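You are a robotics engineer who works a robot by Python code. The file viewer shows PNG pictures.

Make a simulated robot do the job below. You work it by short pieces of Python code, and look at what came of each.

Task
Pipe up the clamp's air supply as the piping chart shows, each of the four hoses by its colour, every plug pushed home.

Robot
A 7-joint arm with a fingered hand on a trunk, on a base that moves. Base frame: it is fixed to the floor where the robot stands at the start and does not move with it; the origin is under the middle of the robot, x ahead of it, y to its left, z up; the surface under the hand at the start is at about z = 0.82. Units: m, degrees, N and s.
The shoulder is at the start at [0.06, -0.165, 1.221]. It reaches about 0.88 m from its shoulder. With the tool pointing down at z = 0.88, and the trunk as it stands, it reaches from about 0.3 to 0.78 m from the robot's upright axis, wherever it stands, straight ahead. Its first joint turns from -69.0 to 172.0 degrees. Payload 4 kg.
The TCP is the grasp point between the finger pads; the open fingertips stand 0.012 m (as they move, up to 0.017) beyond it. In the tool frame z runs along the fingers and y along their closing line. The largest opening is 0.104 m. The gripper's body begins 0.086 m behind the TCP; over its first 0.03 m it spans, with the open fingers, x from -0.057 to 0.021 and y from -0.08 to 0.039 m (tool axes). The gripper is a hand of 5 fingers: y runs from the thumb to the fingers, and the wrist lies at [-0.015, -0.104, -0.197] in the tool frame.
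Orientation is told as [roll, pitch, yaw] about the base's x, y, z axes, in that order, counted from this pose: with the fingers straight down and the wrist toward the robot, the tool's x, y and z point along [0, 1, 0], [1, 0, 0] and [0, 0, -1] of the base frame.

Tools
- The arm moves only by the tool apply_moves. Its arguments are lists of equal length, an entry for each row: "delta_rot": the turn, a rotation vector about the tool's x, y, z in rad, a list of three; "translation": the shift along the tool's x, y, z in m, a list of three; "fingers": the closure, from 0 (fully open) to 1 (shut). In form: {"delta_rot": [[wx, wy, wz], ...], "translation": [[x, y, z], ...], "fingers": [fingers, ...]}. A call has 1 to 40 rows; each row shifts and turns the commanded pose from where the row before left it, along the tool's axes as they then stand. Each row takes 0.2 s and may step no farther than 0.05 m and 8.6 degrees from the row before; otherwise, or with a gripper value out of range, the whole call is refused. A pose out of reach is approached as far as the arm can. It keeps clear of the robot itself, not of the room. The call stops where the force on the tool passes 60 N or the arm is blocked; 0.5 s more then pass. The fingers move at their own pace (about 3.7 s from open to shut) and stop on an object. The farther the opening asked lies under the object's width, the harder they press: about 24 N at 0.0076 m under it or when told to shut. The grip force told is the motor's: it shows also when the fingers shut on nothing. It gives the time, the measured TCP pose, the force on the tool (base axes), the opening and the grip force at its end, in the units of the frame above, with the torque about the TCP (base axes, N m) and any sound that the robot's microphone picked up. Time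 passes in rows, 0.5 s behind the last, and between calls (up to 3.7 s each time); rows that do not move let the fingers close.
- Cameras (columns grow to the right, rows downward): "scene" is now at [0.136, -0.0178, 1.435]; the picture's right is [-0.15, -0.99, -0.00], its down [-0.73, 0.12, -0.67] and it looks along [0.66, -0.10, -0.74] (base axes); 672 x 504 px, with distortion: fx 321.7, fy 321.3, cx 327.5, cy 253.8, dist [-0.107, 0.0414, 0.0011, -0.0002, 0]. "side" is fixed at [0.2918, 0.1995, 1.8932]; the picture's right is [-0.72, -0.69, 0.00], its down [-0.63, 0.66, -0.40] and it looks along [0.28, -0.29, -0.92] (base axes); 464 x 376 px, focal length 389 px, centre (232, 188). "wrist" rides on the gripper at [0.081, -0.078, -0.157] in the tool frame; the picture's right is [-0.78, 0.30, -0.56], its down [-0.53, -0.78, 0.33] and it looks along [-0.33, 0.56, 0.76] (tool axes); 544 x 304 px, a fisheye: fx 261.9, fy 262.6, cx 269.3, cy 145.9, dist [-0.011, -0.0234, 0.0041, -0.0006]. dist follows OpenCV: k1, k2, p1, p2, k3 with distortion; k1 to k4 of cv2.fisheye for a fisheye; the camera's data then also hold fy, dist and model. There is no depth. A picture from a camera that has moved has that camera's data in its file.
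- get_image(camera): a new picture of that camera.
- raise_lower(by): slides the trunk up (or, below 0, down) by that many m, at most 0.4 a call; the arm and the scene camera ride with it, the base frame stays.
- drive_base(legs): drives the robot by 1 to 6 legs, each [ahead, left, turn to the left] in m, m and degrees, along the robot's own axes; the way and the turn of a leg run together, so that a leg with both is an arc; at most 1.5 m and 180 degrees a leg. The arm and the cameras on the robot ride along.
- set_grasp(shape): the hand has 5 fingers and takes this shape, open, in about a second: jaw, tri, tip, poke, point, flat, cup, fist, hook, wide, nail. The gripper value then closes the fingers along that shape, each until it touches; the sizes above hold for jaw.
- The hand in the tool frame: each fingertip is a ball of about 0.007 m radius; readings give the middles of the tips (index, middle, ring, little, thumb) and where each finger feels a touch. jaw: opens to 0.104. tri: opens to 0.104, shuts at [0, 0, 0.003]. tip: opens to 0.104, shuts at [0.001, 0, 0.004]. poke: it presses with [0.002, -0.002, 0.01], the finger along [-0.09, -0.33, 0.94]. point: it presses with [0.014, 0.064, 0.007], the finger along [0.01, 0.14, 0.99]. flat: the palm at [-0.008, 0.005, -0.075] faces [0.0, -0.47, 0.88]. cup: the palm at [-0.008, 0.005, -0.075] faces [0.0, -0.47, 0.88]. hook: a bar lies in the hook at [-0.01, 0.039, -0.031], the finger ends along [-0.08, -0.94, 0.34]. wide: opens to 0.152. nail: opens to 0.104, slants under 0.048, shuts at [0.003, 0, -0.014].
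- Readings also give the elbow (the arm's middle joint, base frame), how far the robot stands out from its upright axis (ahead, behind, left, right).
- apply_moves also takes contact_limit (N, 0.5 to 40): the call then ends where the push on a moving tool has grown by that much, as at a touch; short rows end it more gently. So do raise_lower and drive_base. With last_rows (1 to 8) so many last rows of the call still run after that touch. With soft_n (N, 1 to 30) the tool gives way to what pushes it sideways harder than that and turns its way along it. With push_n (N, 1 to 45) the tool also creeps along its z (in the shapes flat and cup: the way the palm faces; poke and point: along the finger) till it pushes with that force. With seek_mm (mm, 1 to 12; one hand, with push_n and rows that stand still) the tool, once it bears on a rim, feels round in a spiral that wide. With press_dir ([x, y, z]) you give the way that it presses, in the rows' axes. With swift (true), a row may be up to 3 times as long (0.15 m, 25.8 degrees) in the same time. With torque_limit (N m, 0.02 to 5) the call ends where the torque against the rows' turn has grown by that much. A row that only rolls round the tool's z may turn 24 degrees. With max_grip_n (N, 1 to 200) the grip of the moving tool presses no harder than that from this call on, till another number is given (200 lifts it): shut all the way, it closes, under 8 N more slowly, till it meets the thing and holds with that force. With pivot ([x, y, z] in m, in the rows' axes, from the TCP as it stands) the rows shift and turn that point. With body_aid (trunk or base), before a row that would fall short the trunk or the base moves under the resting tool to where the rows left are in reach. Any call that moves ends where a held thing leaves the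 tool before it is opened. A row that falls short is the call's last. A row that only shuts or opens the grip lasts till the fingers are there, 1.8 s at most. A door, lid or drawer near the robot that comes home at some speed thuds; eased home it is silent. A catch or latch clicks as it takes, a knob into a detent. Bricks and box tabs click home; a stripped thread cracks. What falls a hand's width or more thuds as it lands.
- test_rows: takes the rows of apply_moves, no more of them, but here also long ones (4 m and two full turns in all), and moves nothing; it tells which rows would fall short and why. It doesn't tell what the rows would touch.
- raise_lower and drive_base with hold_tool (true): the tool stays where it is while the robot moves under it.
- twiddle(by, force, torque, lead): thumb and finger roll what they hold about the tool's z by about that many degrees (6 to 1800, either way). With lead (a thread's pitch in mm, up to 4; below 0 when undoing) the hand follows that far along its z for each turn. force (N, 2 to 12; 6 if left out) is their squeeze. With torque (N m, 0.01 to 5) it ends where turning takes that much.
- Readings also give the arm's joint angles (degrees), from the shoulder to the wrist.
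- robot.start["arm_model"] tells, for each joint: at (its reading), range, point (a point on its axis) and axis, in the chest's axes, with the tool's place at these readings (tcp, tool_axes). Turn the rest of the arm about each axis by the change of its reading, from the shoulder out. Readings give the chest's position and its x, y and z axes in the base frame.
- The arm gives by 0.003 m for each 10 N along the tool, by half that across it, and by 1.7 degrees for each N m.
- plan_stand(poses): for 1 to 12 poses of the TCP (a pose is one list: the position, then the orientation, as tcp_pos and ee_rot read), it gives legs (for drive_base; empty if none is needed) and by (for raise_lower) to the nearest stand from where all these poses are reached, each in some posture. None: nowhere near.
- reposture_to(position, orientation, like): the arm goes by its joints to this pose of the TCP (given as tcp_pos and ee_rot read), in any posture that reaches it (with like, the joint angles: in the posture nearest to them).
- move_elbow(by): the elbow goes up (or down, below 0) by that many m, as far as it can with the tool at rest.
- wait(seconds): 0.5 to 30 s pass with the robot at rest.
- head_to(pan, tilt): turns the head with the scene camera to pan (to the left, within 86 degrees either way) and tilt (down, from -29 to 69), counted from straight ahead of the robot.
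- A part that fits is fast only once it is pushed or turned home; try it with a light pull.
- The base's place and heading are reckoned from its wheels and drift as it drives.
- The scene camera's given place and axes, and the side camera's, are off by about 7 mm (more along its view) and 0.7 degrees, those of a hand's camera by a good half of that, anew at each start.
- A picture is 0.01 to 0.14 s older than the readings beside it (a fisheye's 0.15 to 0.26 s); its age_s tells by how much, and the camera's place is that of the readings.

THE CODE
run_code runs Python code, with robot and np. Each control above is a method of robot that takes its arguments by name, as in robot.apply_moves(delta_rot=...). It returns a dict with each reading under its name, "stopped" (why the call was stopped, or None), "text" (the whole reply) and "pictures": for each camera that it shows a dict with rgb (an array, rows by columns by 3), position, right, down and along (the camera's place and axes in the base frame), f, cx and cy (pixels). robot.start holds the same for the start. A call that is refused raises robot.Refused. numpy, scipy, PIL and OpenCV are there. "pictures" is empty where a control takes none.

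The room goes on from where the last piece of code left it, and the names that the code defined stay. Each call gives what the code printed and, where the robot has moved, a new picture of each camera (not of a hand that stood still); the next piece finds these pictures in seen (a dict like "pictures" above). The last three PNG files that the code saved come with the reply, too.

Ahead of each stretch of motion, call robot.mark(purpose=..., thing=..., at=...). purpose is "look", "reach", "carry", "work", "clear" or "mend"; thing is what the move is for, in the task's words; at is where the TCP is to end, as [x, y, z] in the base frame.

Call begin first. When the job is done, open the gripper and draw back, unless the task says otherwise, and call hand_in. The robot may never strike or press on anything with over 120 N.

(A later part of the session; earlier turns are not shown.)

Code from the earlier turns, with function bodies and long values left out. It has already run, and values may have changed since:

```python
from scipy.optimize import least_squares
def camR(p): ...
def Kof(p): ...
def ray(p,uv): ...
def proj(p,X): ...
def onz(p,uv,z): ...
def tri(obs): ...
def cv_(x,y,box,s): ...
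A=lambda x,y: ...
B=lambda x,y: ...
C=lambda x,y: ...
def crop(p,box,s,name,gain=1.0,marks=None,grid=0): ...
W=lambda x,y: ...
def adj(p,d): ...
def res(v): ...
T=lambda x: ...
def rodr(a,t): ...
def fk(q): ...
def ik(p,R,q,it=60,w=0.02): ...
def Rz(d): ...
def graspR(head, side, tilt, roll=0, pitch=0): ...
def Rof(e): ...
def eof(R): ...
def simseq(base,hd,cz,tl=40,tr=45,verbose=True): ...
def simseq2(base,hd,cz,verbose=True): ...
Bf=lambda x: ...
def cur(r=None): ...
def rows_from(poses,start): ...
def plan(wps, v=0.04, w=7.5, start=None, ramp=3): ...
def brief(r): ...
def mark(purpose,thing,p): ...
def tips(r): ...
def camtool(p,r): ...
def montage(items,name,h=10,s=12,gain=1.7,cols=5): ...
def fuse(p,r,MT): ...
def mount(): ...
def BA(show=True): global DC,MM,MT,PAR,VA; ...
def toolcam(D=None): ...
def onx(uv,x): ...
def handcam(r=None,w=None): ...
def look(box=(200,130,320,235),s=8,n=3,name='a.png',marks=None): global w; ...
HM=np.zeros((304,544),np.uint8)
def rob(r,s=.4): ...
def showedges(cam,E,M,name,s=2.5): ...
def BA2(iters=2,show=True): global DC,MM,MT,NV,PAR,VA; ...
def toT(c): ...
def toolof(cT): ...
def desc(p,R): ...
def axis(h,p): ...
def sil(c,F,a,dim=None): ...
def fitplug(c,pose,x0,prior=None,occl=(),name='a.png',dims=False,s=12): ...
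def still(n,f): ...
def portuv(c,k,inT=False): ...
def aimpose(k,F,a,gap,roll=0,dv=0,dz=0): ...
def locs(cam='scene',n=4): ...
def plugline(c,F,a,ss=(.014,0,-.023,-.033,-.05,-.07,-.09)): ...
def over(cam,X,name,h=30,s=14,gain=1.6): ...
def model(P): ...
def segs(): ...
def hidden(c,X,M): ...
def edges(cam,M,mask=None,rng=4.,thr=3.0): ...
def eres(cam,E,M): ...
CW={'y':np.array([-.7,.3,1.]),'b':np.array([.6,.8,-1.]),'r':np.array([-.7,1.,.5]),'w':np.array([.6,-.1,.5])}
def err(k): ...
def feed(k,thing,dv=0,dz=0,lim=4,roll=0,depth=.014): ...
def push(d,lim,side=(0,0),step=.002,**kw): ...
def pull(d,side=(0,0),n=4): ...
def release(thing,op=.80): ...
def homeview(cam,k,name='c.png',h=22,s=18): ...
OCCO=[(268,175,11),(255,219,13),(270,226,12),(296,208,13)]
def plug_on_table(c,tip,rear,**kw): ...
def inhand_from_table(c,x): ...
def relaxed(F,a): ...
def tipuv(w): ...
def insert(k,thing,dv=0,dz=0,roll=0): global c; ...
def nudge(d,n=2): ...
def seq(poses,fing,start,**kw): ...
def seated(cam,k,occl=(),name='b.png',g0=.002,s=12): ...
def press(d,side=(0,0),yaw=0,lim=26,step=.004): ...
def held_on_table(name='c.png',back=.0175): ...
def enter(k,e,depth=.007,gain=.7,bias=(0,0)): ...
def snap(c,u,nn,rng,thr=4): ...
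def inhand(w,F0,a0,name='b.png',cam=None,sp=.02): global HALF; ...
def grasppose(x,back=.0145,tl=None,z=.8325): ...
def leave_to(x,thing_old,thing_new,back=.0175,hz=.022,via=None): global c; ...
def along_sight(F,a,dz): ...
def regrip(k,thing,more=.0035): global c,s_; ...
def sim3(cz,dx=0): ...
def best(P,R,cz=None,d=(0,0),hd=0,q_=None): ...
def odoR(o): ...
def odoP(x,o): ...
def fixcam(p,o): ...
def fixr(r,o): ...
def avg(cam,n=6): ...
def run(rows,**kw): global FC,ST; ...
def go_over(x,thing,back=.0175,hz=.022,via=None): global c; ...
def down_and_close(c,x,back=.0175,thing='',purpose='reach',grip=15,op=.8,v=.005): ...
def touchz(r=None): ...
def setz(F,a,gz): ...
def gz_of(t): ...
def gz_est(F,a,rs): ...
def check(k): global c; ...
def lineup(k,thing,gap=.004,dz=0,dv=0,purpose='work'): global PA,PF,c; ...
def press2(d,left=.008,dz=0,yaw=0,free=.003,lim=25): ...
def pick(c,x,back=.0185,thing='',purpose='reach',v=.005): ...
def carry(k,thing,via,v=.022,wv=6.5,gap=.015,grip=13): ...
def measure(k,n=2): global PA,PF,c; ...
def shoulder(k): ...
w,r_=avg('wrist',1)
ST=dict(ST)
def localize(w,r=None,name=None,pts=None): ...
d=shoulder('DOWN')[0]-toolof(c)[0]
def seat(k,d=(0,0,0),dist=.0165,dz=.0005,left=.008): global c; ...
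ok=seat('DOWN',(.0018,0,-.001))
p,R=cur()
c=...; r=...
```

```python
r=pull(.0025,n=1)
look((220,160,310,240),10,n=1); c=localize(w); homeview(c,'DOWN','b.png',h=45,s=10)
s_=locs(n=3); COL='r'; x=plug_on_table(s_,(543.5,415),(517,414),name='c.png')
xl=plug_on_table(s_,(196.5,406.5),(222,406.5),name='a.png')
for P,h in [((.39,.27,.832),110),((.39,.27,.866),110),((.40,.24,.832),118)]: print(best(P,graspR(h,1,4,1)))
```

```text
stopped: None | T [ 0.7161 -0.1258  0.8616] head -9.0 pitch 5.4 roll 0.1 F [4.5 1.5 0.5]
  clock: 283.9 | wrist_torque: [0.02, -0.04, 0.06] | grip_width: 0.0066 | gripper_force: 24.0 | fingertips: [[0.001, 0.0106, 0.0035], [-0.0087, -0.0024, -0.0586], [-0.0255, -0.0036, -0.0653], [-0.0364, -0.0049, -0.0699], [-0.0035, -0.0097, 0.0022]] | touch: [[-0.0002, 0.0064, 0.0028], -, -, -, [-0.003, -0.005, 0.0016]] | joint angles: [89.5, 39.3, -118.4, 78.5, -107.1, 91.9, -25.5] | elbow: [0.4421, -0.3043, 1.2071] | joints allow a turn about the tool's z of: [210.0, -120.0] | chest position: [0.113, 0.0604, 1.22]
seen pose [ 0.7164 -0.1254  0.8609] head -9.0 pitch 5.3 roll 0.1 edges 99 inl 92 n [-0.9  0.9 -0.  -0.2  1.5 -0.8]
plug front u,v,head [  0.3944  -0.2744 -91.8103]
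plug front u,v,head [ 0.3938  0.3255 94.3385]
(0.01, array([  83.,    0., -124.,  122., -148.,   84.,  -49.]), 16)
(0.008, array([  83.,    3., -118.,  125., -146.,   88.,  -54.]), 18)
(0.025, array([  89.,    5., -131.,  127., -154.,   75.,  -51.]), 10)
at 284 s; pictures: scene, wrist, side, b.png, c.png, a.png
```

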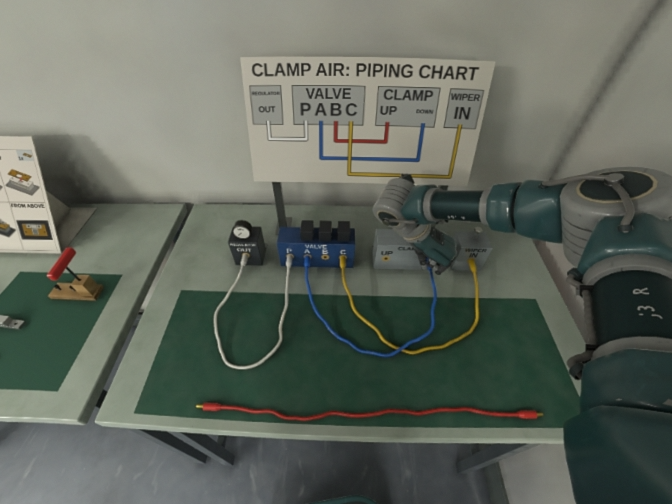

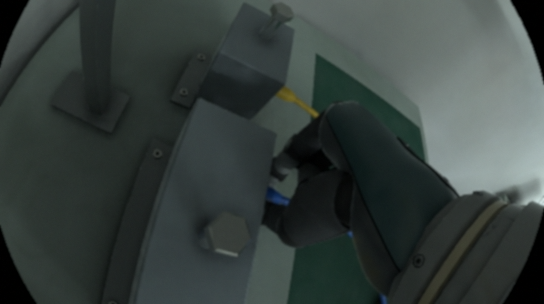

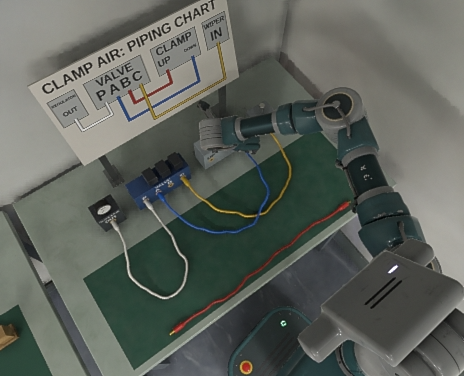

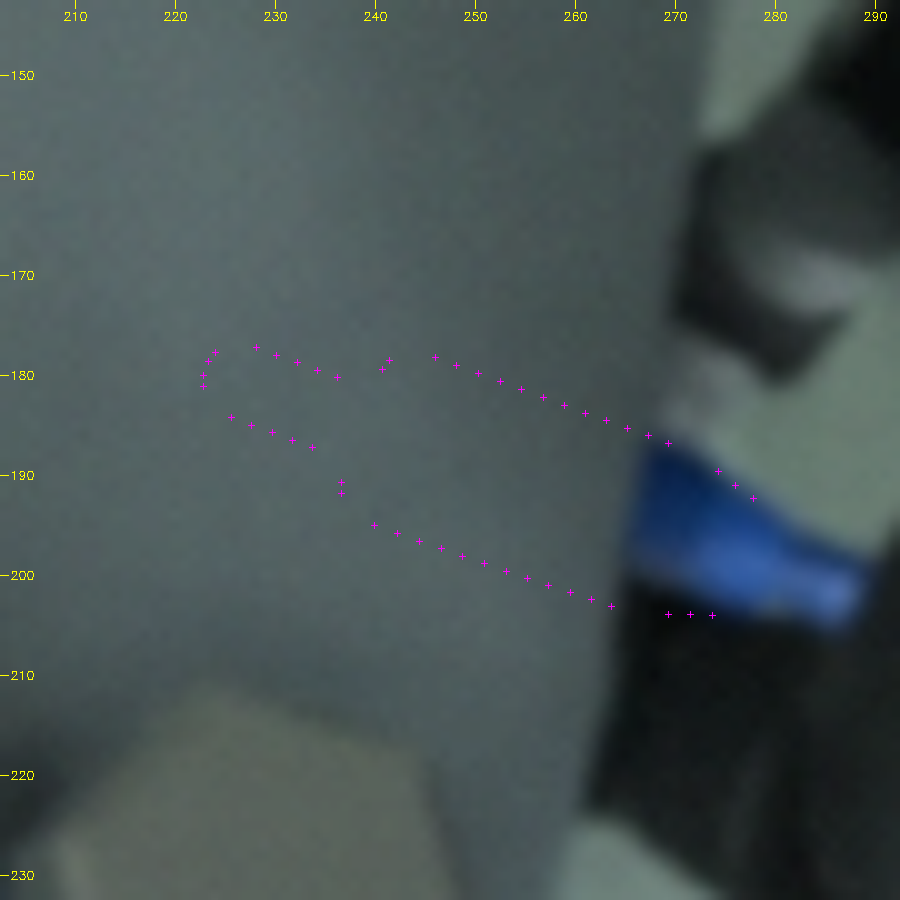

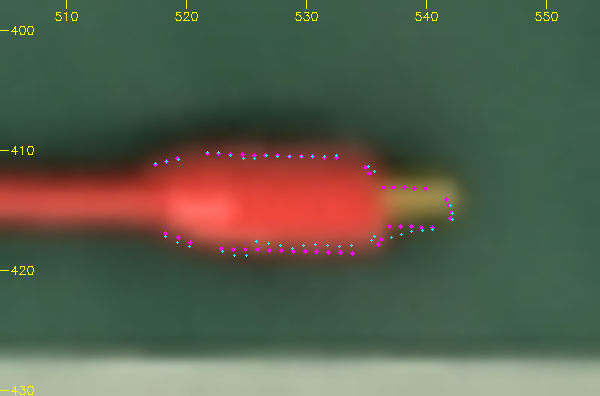

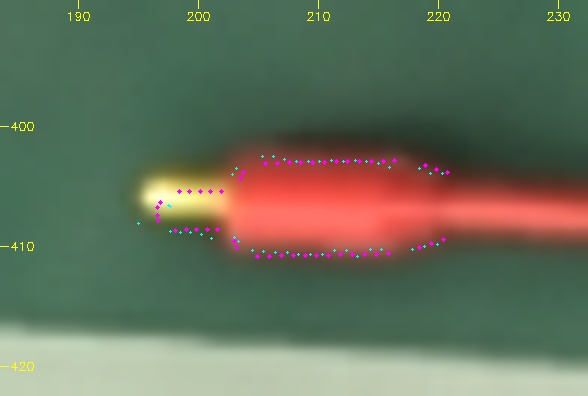

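```python
x[2]=-90
leave_to(x,'blue hose plug in clamp DOWN','red hose, first plug',back=.0185,hz=.023)
s_=locs(n=3); homeview(s_,'DOWN','c.png');
```

```text
18 every row is in reach
stopped: None | T [ 0.7145 -0.1258  0.861 ] head -9.0 pitch 5.3 roll 0.1 F [ 0.8 -0.1 -0.1]
  clock: 285.9 | mean force: [0.65, 0.41, -0.3] | wrist_torque: [0.01, -0.01, 0.01] | grip_width: 0.0191 | gripper_force: 0.0 | fingertips: [[0.0001, 0.0179, 0.0045], [-0.0096, -0.004, -0.0503], [-0.0246, -0.0069, -0.056], [-0.0367, -0.0076, -0.0638], [-0.0016, -0.018, 0.0024]] | joint angles: [89.4, 39.3, -118.3, 78.3, -107.1, 91.8, -25.6] | elbow: [0.4456, -0.302, 1.2074] | joints allow a turn about the tool's z of: [210.0, -120.0] | chest position: [0.1134, 0.0599, 1.2205]
stopped: None | T [ 0.3898 -0.2555  0.8573] head -90.2 pitch 4.3 roll 1.2 F [ 0.2 -1.   0.1]
  clock: 290.7 | wrist_torque: [0.01, 0.03, 0.01] | grip_width: 0.0192 | gripper_force: 0.0 | fingertips: [[0.0, 0.0167, 0.0046], [-0.0097, -0.0041, -0.0472], [-0.0251, -0.007, -0.056], [-0.0355, -0.0087, -0.062], [0.0002, -0.0191, 0.0028]] | joint angles: [83.7, 89.2, -115.4, 116.9, -85.6, 92.4, 39.1] | elbow: [0.1941, -0.4413, 1.2114] | joints allow a turn about the tool's z of: [140.0, -110.0] | chest position: [0.1106, 0.0588, 1.2221]
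seen pose [ 0.3901 -0.2568  0.8568] head -90.2 pitch 4.4 roll 1.3 edges 23 inl 23 n [-0.9 -0.1 -0.6 -0.2 -1.4  0.5]
at 291 s; pictures: scene, wrist, side, a.png, c.png
```

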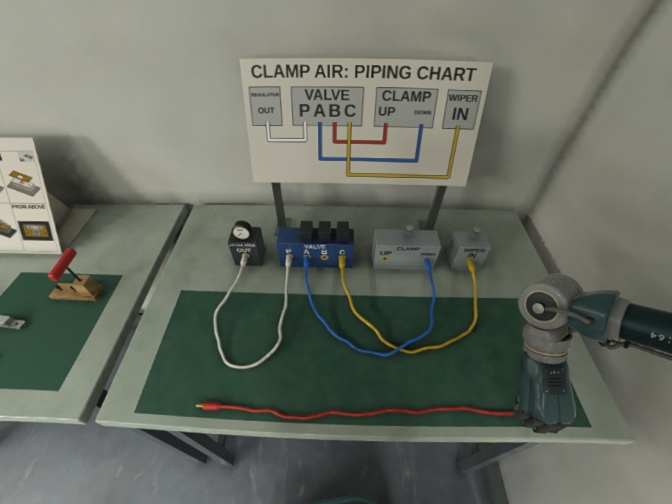

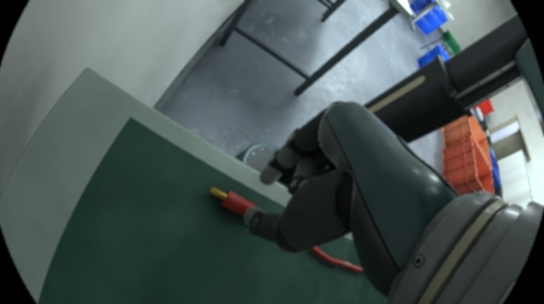

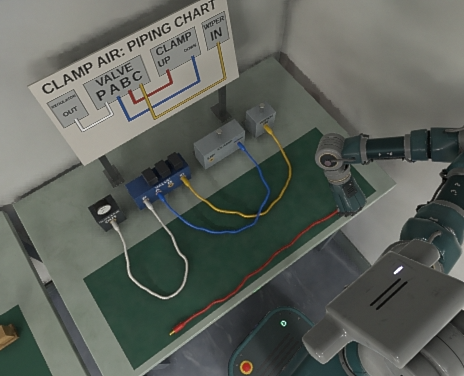

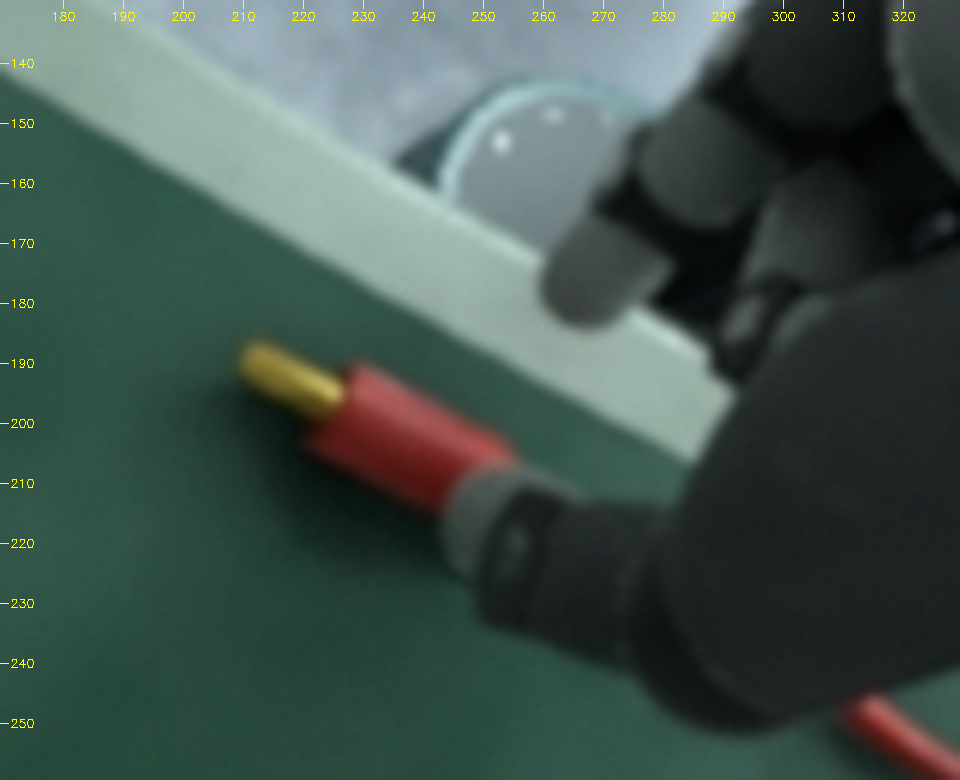

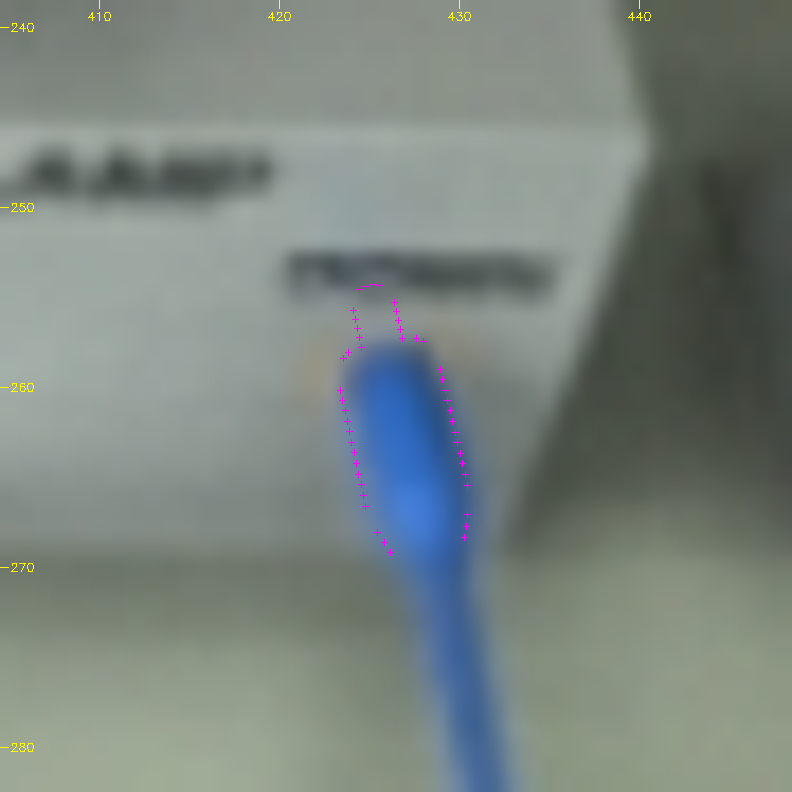

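```python
CW['r']=np.array([-1.,1.,.3])
x=plug_on_table(c,(209,189),(256,211),occl=OCCO,name='b.png')
if pick(c,x,thing='red hose, first plug'):
    look((190,140,320,250),7,n=1); c=localize(w); PF0,PA0=held_on_table(back=.0185)
```

```text
plug front u,v,head [  0.3975  -0.2762 -86.8328]
stopped: stopped in row 9: the force on the tool changed by as much as was asked; the commanded pose now lies on the row's line, as far along as the tool got | T [ 0.3933 -0.2562  0.8314] head -87.0 pitch 3.9 roll 1.2 F [1.6 0.1 0.5]
  clock: 293.3 | wrist_torque: [0.02, 0.05, -0.02] | grip_width: 0.0134 | gripper_force: 2.2 | fingertips: [[0.0012, 0.0112, 0.0029], [-0.008, -0.0042, -0.0529], [-0.0256, -0.0064, -0.0608], [-0.0357, -0.0068, -0.066], [0.0002, -0.0138, 0.0033]] | touch: [[-0.0001, 0.0065, 0.0045], -, -, -, [0.0001, -0.007, 0.0046]] | joint angles: [80.7, 86.1, -116.7, 114.1, -87.4, 88.6, 36.0] | elbow: [0.2101, -0.4394, 1.2073] | joints allow a turn about the tool's z of: [140.0, -110.0] | chest position: [0.1105, 0.0589, 1.222] | stopped in row 9: the force on the tool changed by as much as was asked; the commanded pose now lies on the row's line, as far along as the tool got
stopped: None | T [ 0.3934 -0.2573  0.8318] head -87.1 pitch 3.8 roll 1.0 F [-2.5 -0.2  6.6]
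  clock: 294.5 | mean force: [-0.97, -0.42, 6.06] | wrist_torque: [0.01, 0.12, -0.03] | grip_width: 0.0123 | gripper_force: 4.7 | fingertips: [[0.0012, 0.0112, 0.0029], [-0.0077, -0.0026, -0.0544], [-0.0253, -0.0081, -0.0614], [-0.0363, -0.0063, -0.0664], [0.0, -0.0132, 0.002]] | touch: [[0.0029, 0.0086, 0.0081], -, -, -, [0.0001, -0.0074, 0.0039]] | joint angles: [80.6, 85.9, -116.7, 114.0, -87.3, 88.6, 36.0] | elbow: [0.2124, -0.4398, 1.2081] | joints allow a turn about the tool's z of: [140.0, -110.0] | chest position: [0.1098, 0.0593, 1.2216]
seen pose [ 0.3937 -0.2573  0.8313] head -87.2 pitch 3.8 roll 1.0 edges 21 inl 21 n [-0.3  0.1 -0.2 -0.  -0.5 -0.2]
plug front u,v,head [  0.3964  -0.2766 -87.039 ]
in hand: front [ 0.0191 -0.0016  0.0056] axis [ 0.9978 -0.0009  0.0669] at x=0 [ 0.     -0.0016  0.0043]
at 294 s; pictures: scene, wrist, side, b.png, a.png, c.png
```

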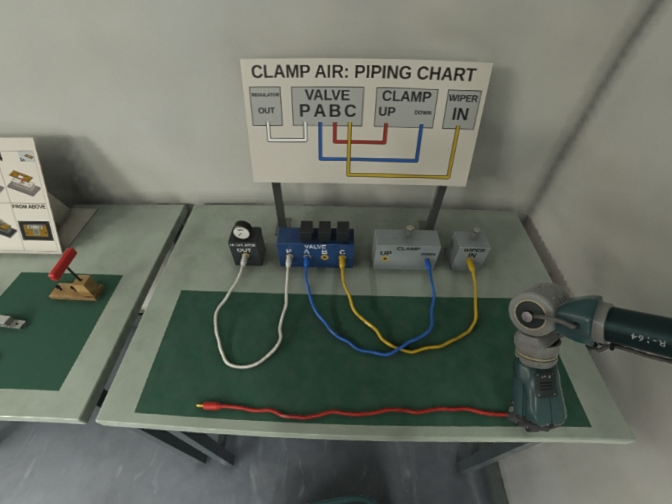

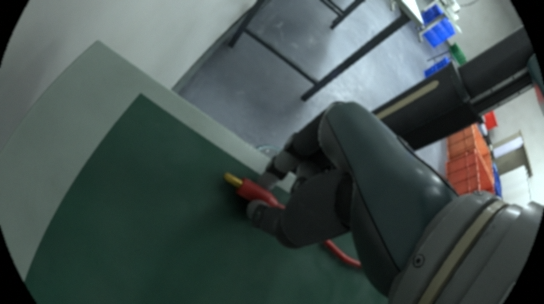

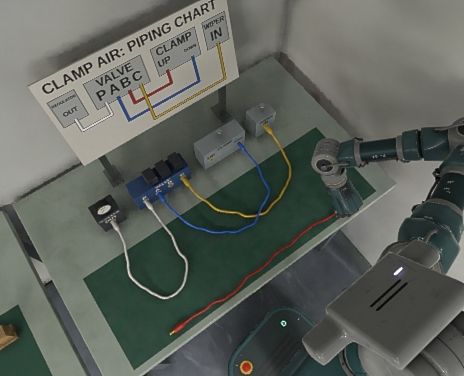

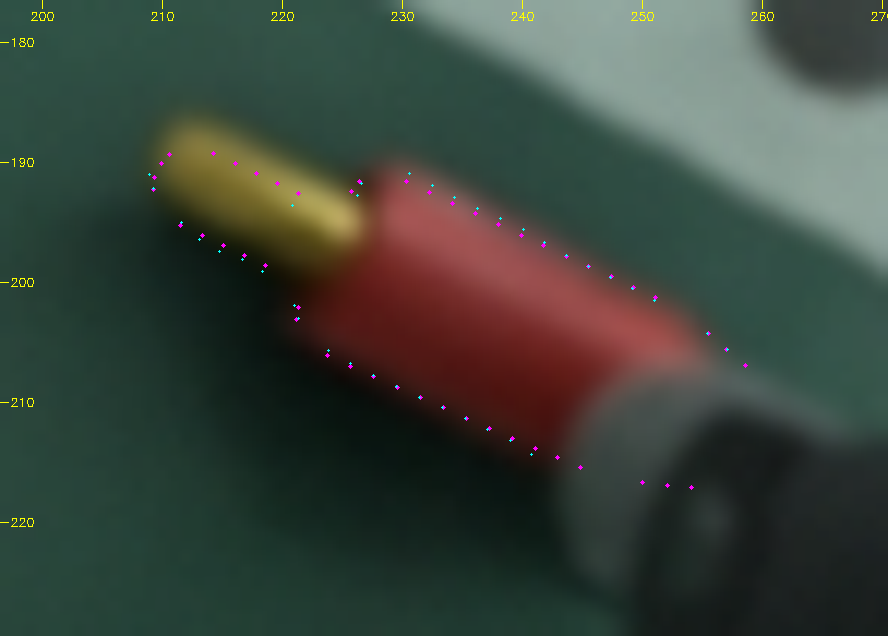

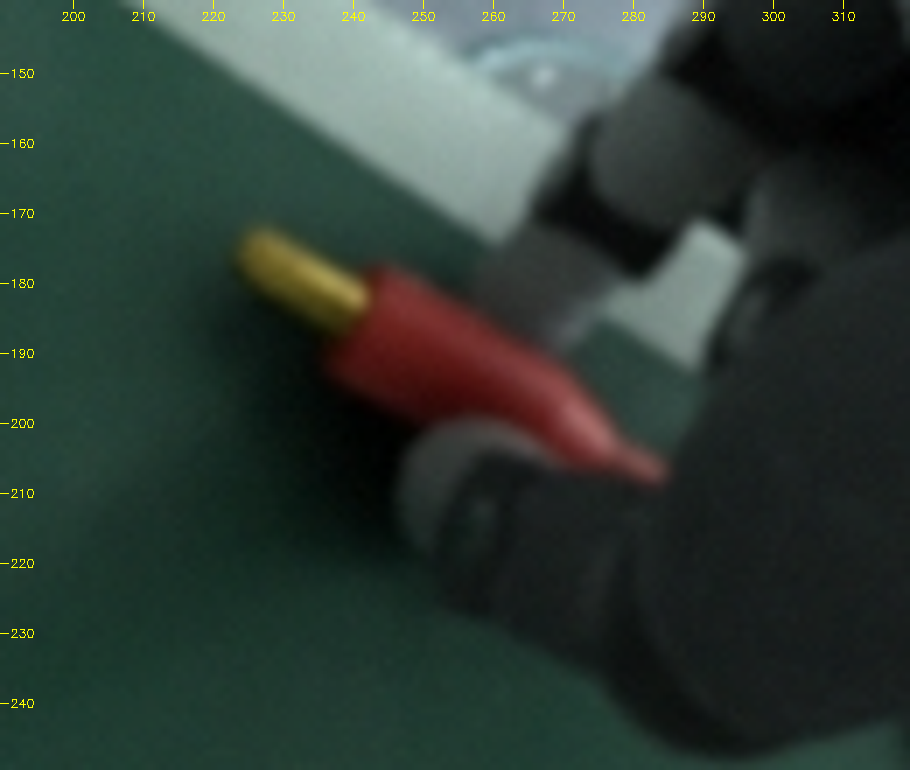

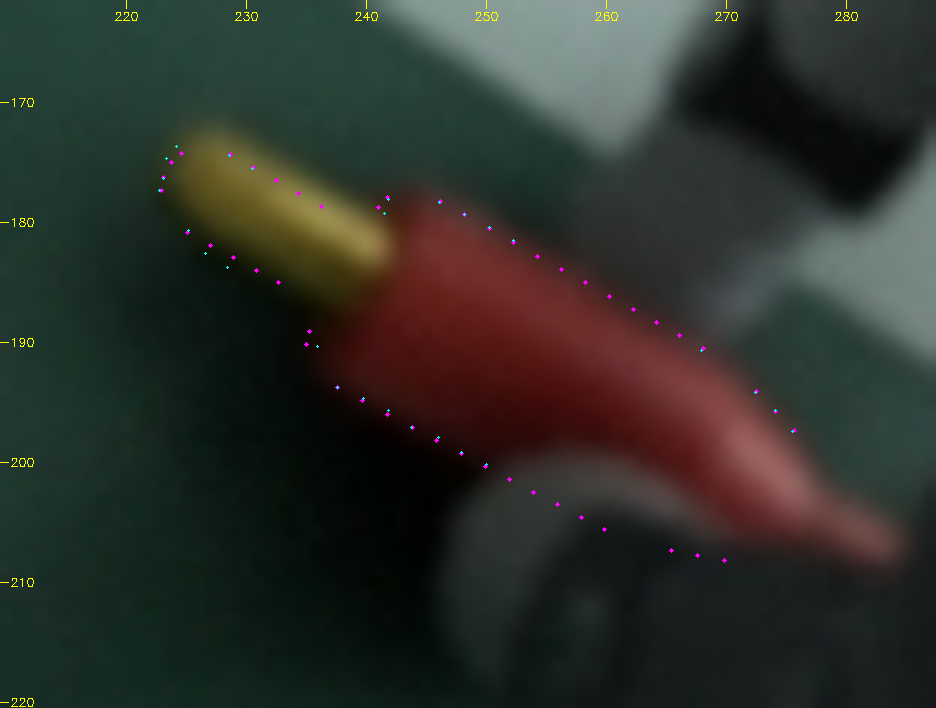

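```python
PA0[1]=.035; PF0[1]=-.0022; PF0=setz(PF0,PA0,.0052); PF,PA=PF0.copy(),PA0.copy()
if carry('UP','red hose plug to clamp UP',[(np.array([.50,-.235,.886]),graspR(-64,1,4,0),1.),(np.array([.595,-.125,.892]),graspR(-30,1,4,0),1.)]):
    e=measure('UP')
```

```text
22 every row is in reach [ 0.6878 -0.028   0.8643]
stopped: None | T [ 0.3938 -0.258   0.8377] head -87.0 pitch 3.8 roll 1.1 F [-0.   0.1 -0.5]
  clock: 296.1 | wrist_torque: [0.02, 0.02, -0.01] | grip_width: 0.0118 | gripper_force: 5.0 | fingertips: [[0.001, 0.0108, 0.0038], [-0.008, -0.0022, -0.0576], [-0.0254, -0.0052, -0.0638], [-0.0369, -0.0055, -0.0685], [0.0006, -0.0124, 0.0023]] | touch: [[0.0006, 0.0066, 0.0036], -, -, -, [-0.0002, -0.006, 0.0043]] | joint angles: [81.0, 86.8, -116.0, 114.7, -87.3, 89.6, 36.0] | elbow: [0.2053, -0.44, 1.2088] | joints allow a turn about the tool's z of: [140.0, -110.0] | chest position: [0.1099, 0.0581, 1.2219]
stopped: None | T [ 0.687  -0.0263  0.864 ] head 2.0 pitch 4.0 roll -0.2 F [-0.2 -0.  -0.4]
  clock: 301.0 | wrist_torque: [0.01, 0.04, 0.0] | grip_width: 0.0118 | gripper_force: 13.1 | fingertips: [[0.0008, 0.0101, 0.0035], [-0.008, -0.0022, -0.0579], [-0.0244, -0.0035, -0.0651], [-0.0368, -0.0062, -0.0697], [0.0008, -0.012, 0.0022]] | touch: [[0.0011, 0.0065, 0.0047], -, -, -, [0.0001, -0.0062, 0.0038]] | joint angles: [87.0, 31.7, -113.8, 84.8, -110.0, 96.7, -23.0] | elbow: [0.4662, -0.2645, 1.1971] | joints allow a turn about the tool's z of: [220.0, -130.0] | chest position: [0.1122, 0.0609, 1.2224]
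seen pose [ 0.685  -0.0272  0.8618] head 1.9 pitch 3.9 roll -0.2 edges 149 inl 121 n [ 0.9  0.7  1.7 -1.4  3.   0.2]
shift mm [-0.23  0.02  0.03] pitch/yaw deg [-0.1  2. ] front [ 0.0186 -0.0012  0.0063] axis [0.9958 0.069  0.0694] tip [ 0.0326 -0.0003  0.0073]
gz touch 0.0050 side 0.0067 now 0.0050
tip-port mm [-18.08  -0.32  -2.7 ] plug head -2.1 pitch -0.1
at 301 s; pictures: scene, wrist, side, a.png, b.png
```

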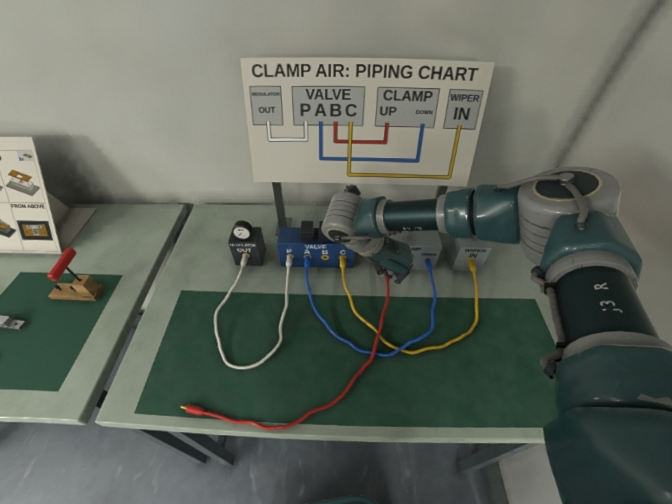

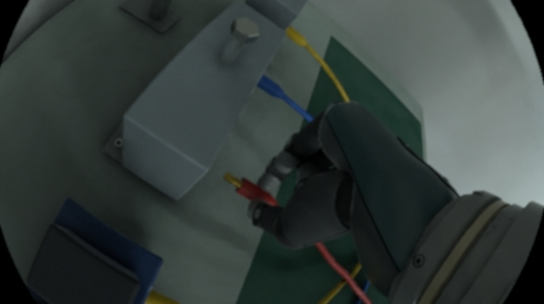

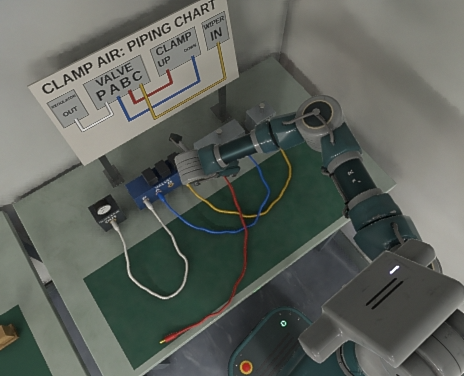

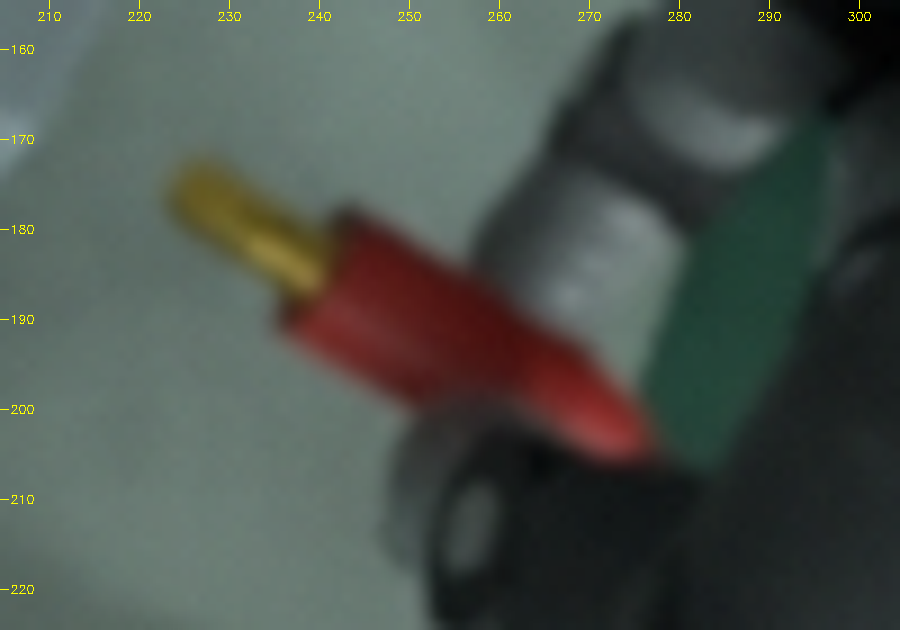

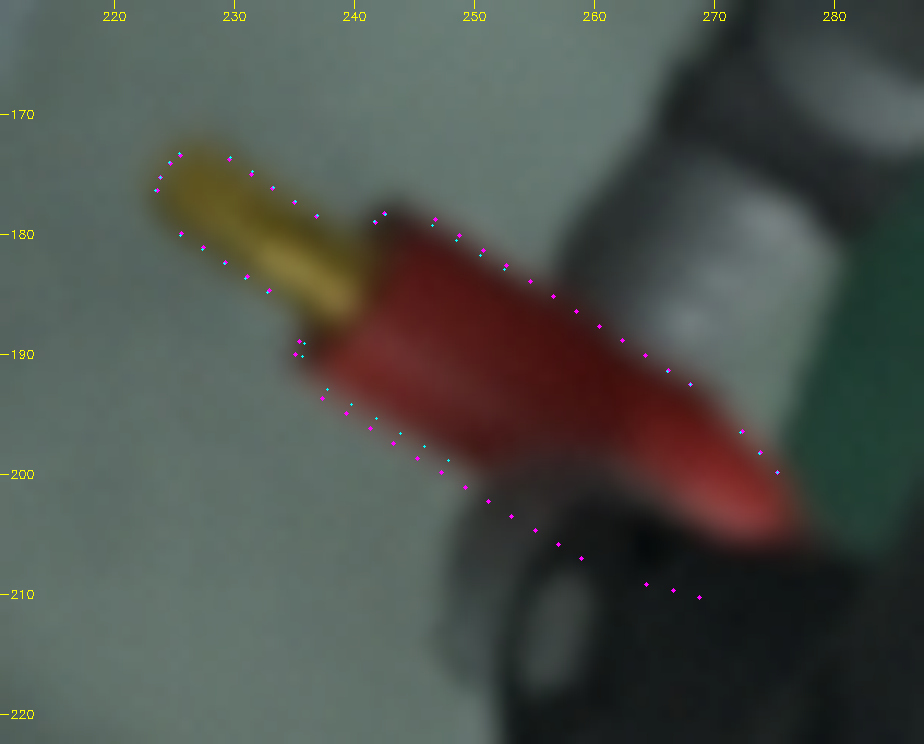

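```python
PF0,PA0=PF.copy(),PA.copy()
e=lineup('UP','red hose plug into clamp UP',.0045,.0002,.0004)
if abs(e[1])<2.2 and abs(e[2])<2.2:
    push(.012-e[0]/1000,6,side=(-.8*(e[1]/1000),-.8*(e[2]/1000-.0005)),step=.002); e=check('UP')
```

```text
stopped: None | T [ 0.7008 -0.0285  0.8649] head 3.8 pitch 4.1 roll 0.1 F [-0.1 -0.3  0.1]
  clock: 301.9 | wrist_torque: [0.02, -0.01, 0.0] | grip_width: 0.0118 | gripper_force: 12.8 | fingertips: [[0.0008, 0.0101, 0.0035], [-0.008, -0.0022, -0.0579], [-0.0244, -0.0035, -0.0651], [-0.0368, -0.0062, -0.0697], [0.0008, -0.012, 0.0022]] | touch: [[0.0006, 0.0057, 0.0033], -, -, -, [0.0004, -0.0061, 0.0043]] | joint angles: [87.3, 31.4, -113.9, 82.7, -110.9, 95.3, -26.4] | elbow: [0.4681, -0.2628, 1.201] | joints allow a turn about the tool's z of: [220.0, -120.0] | chest position: [0.1121, 0.0608, 1.2224]
seen pose [ 0.7018 -0.0279  0.8648] head 3.8 pitch 4.2 roll 0.0 edges 164 inl 133 n [-1.3 -0.5 -0.4  0.4  0.5  1.6]
tip-port mm [-1.36  0.09  0.47] plug head -0.2 pitch 0.2
shift mm [-0.31  0.16  0.02] pitch/yaw deg [0.  2.4] front [ 0.0181 -0.0002  0.0066] axis [0.9921 0.1105 0.0688] tip [0.032  0.0013 0.0076]
tip change [-0.43  1.48 -0.02]
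gz touch 0.0043 side 0.0056 now 0.0054
tip-port mm [-1.39 -0.82  1.06] plug head -0.2 pitch 0.2
stopped: stopped in row 7: the force on the tool changed by as much as was asked; the commanded pose now lies on the row's line, as far along as the tool got | T [ 0.7101 -0.0265  0.8647] head 3.8 pitch 3.9 roll 0.1 F [-2.8 -1.4  0.3]
  clock: 304.1 | wrist_torque: [-0.02, 0.04, -0.01] | grip_width: 0.0116 | gripper_force: 12.5 | fingertips: [[0.0008, 0.0101, 0.0035], [-0.008, -0.0022, -0.0579], [-0.0244, -0.0035, -0.0651], [-0.0368, -0.0062, -0.0697], [-0.0003, -0.0113, 0.0016]] | touch: [[0.0011, 0.0065, 0.0044], -, -, -, [0.0, -0.006, 0.0023]] | joint angles: [87.0, 30.2, -113.7, 79.6, -110.5, 94.9, -28.2] | elbow: [0.4738, -0.2574, 1.1985] | joints allow a turn about the tool's z of: [220.0, -120.0] | chest position: [0.1127, 0.0599, 1.2216] | stopped in row 7: the force on the tool changed by as much as was asked; the commanded pose now lies on the row's line, as far along as the tool got
seen pose [ 0.7112 -0.0267  0.8647] head 3.6 pitch 3.9 roll -0.0 edges 159 inl 127 n [-0.7 -0.4 -0.8  0.1  1.5  2.8]
tip-port mm [8.03 0.26 0.87] plug head -0.3 pitch -0.1
at 304 s; pictures: scene, wrist, side, d.png, b.png, a.png
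```

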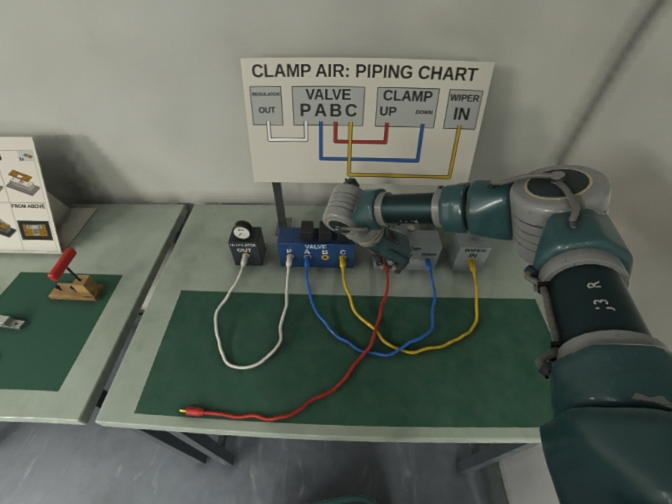

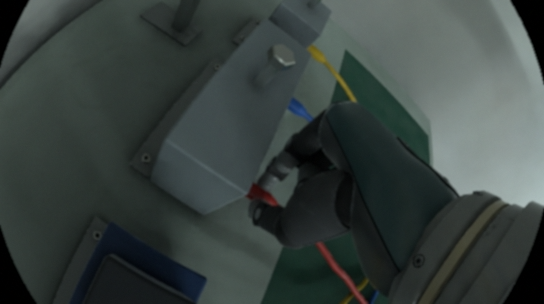

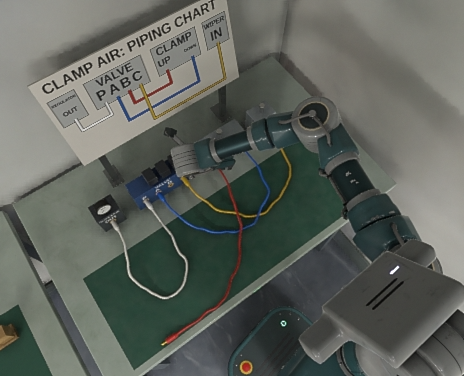

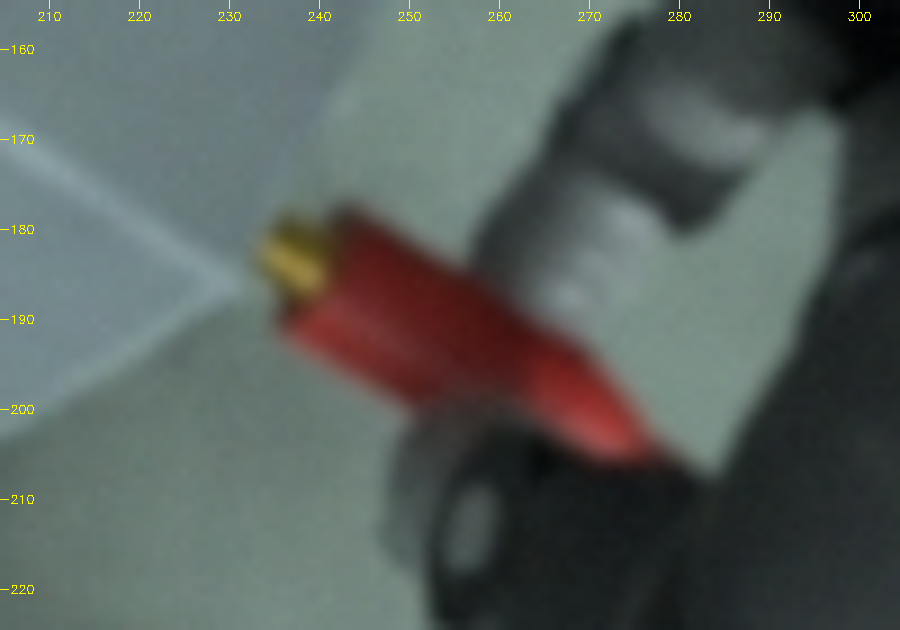

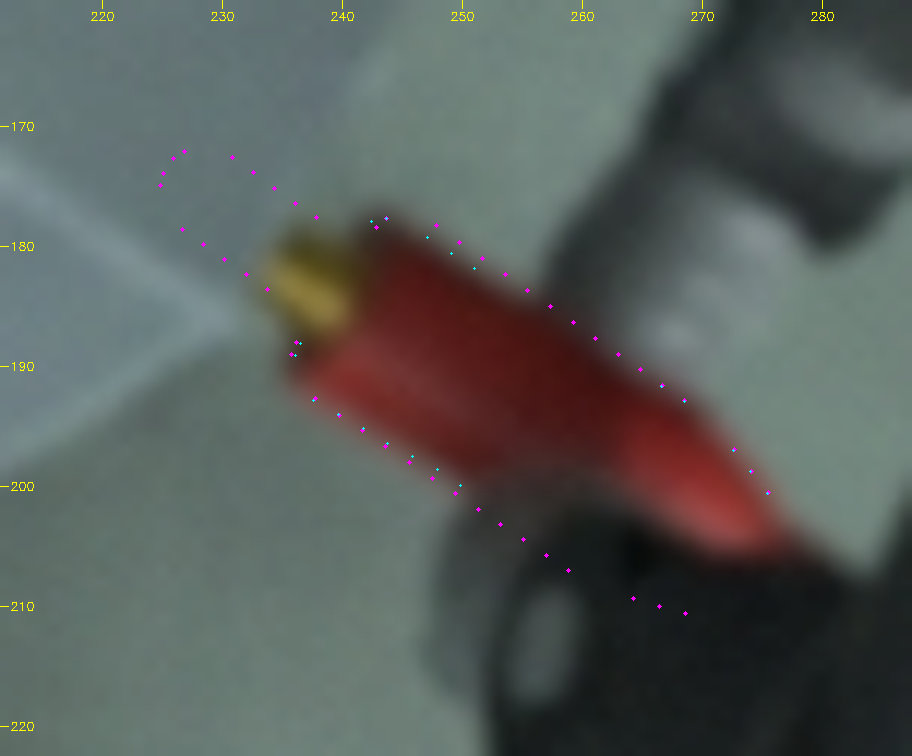

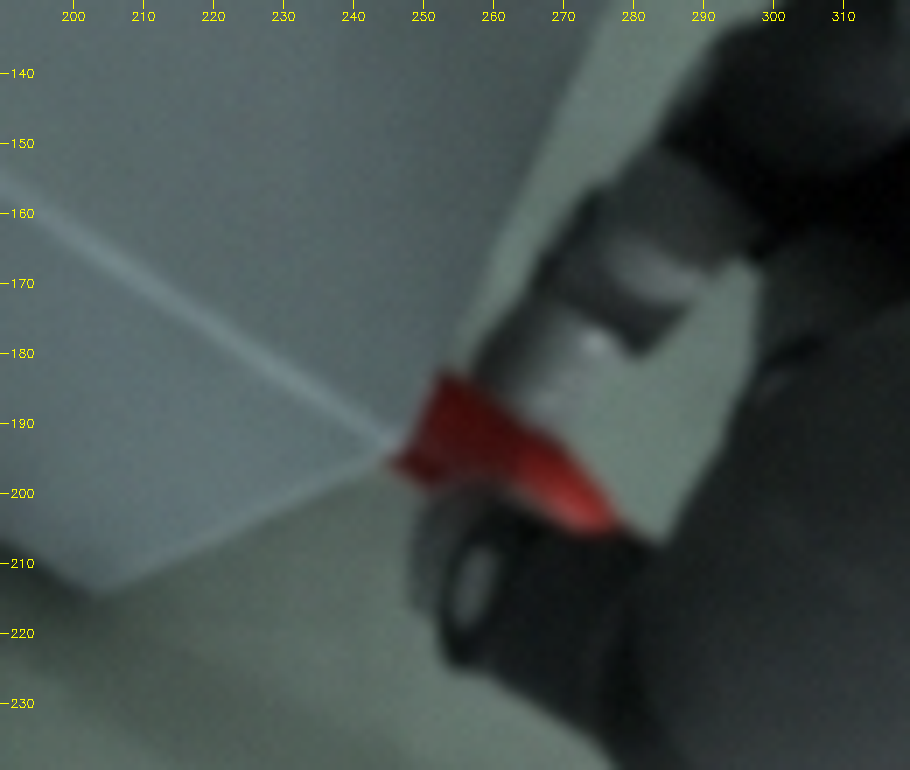

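```python
regrip('UP','red hose plug into clamp UP',more=.0025)
print('by reading',(shoulder('UP')[0]-cur()[0])*1000)
```

```text
stopped: None | T [ 0.7043 -0.0281  0.8606] head -8.6 pitch 4.9 roll 0.2 F [ 0.4 -0.2  0.9]
  clock: 306.8 | wrist_torque: [0.02, -0.01, 0.01] | grip_width: 0.0188 | gripper_force: 0.1 | fingertips: [[0.0006, 0.0164, 0.0036], [-0.0082, -0.0047, -0.0481], [-0.0247, -0.0066, -0.0555], [-0.0368, -0.008, -0.0618], [0.0004, -0.0176, 0.003]] | joint angles: [85.2, 28.8, -111.5, 76.0, -106.2, 98.7, -19.2] | elbow: [0.4761, -0.2472, 1.1886] | joints allow a turn about the tool's z of: [210.0, -140.0] | chest position: [0.1132, 0.0601, 1.2216]
seen pose [ 0.7032 -0.0275  0.8608] head -8.6 pitch 4.9 roll 0.1 edges 172 inl 144 n [ 0.  -0.  -0.3  0.1  0.4  1.2]
to go [ 1.3 -0.2  0.5]
by reading [0.184  0.4063 0.6606]
at 307 s; pictures: scene, wrist, side, a.png, b.png
```

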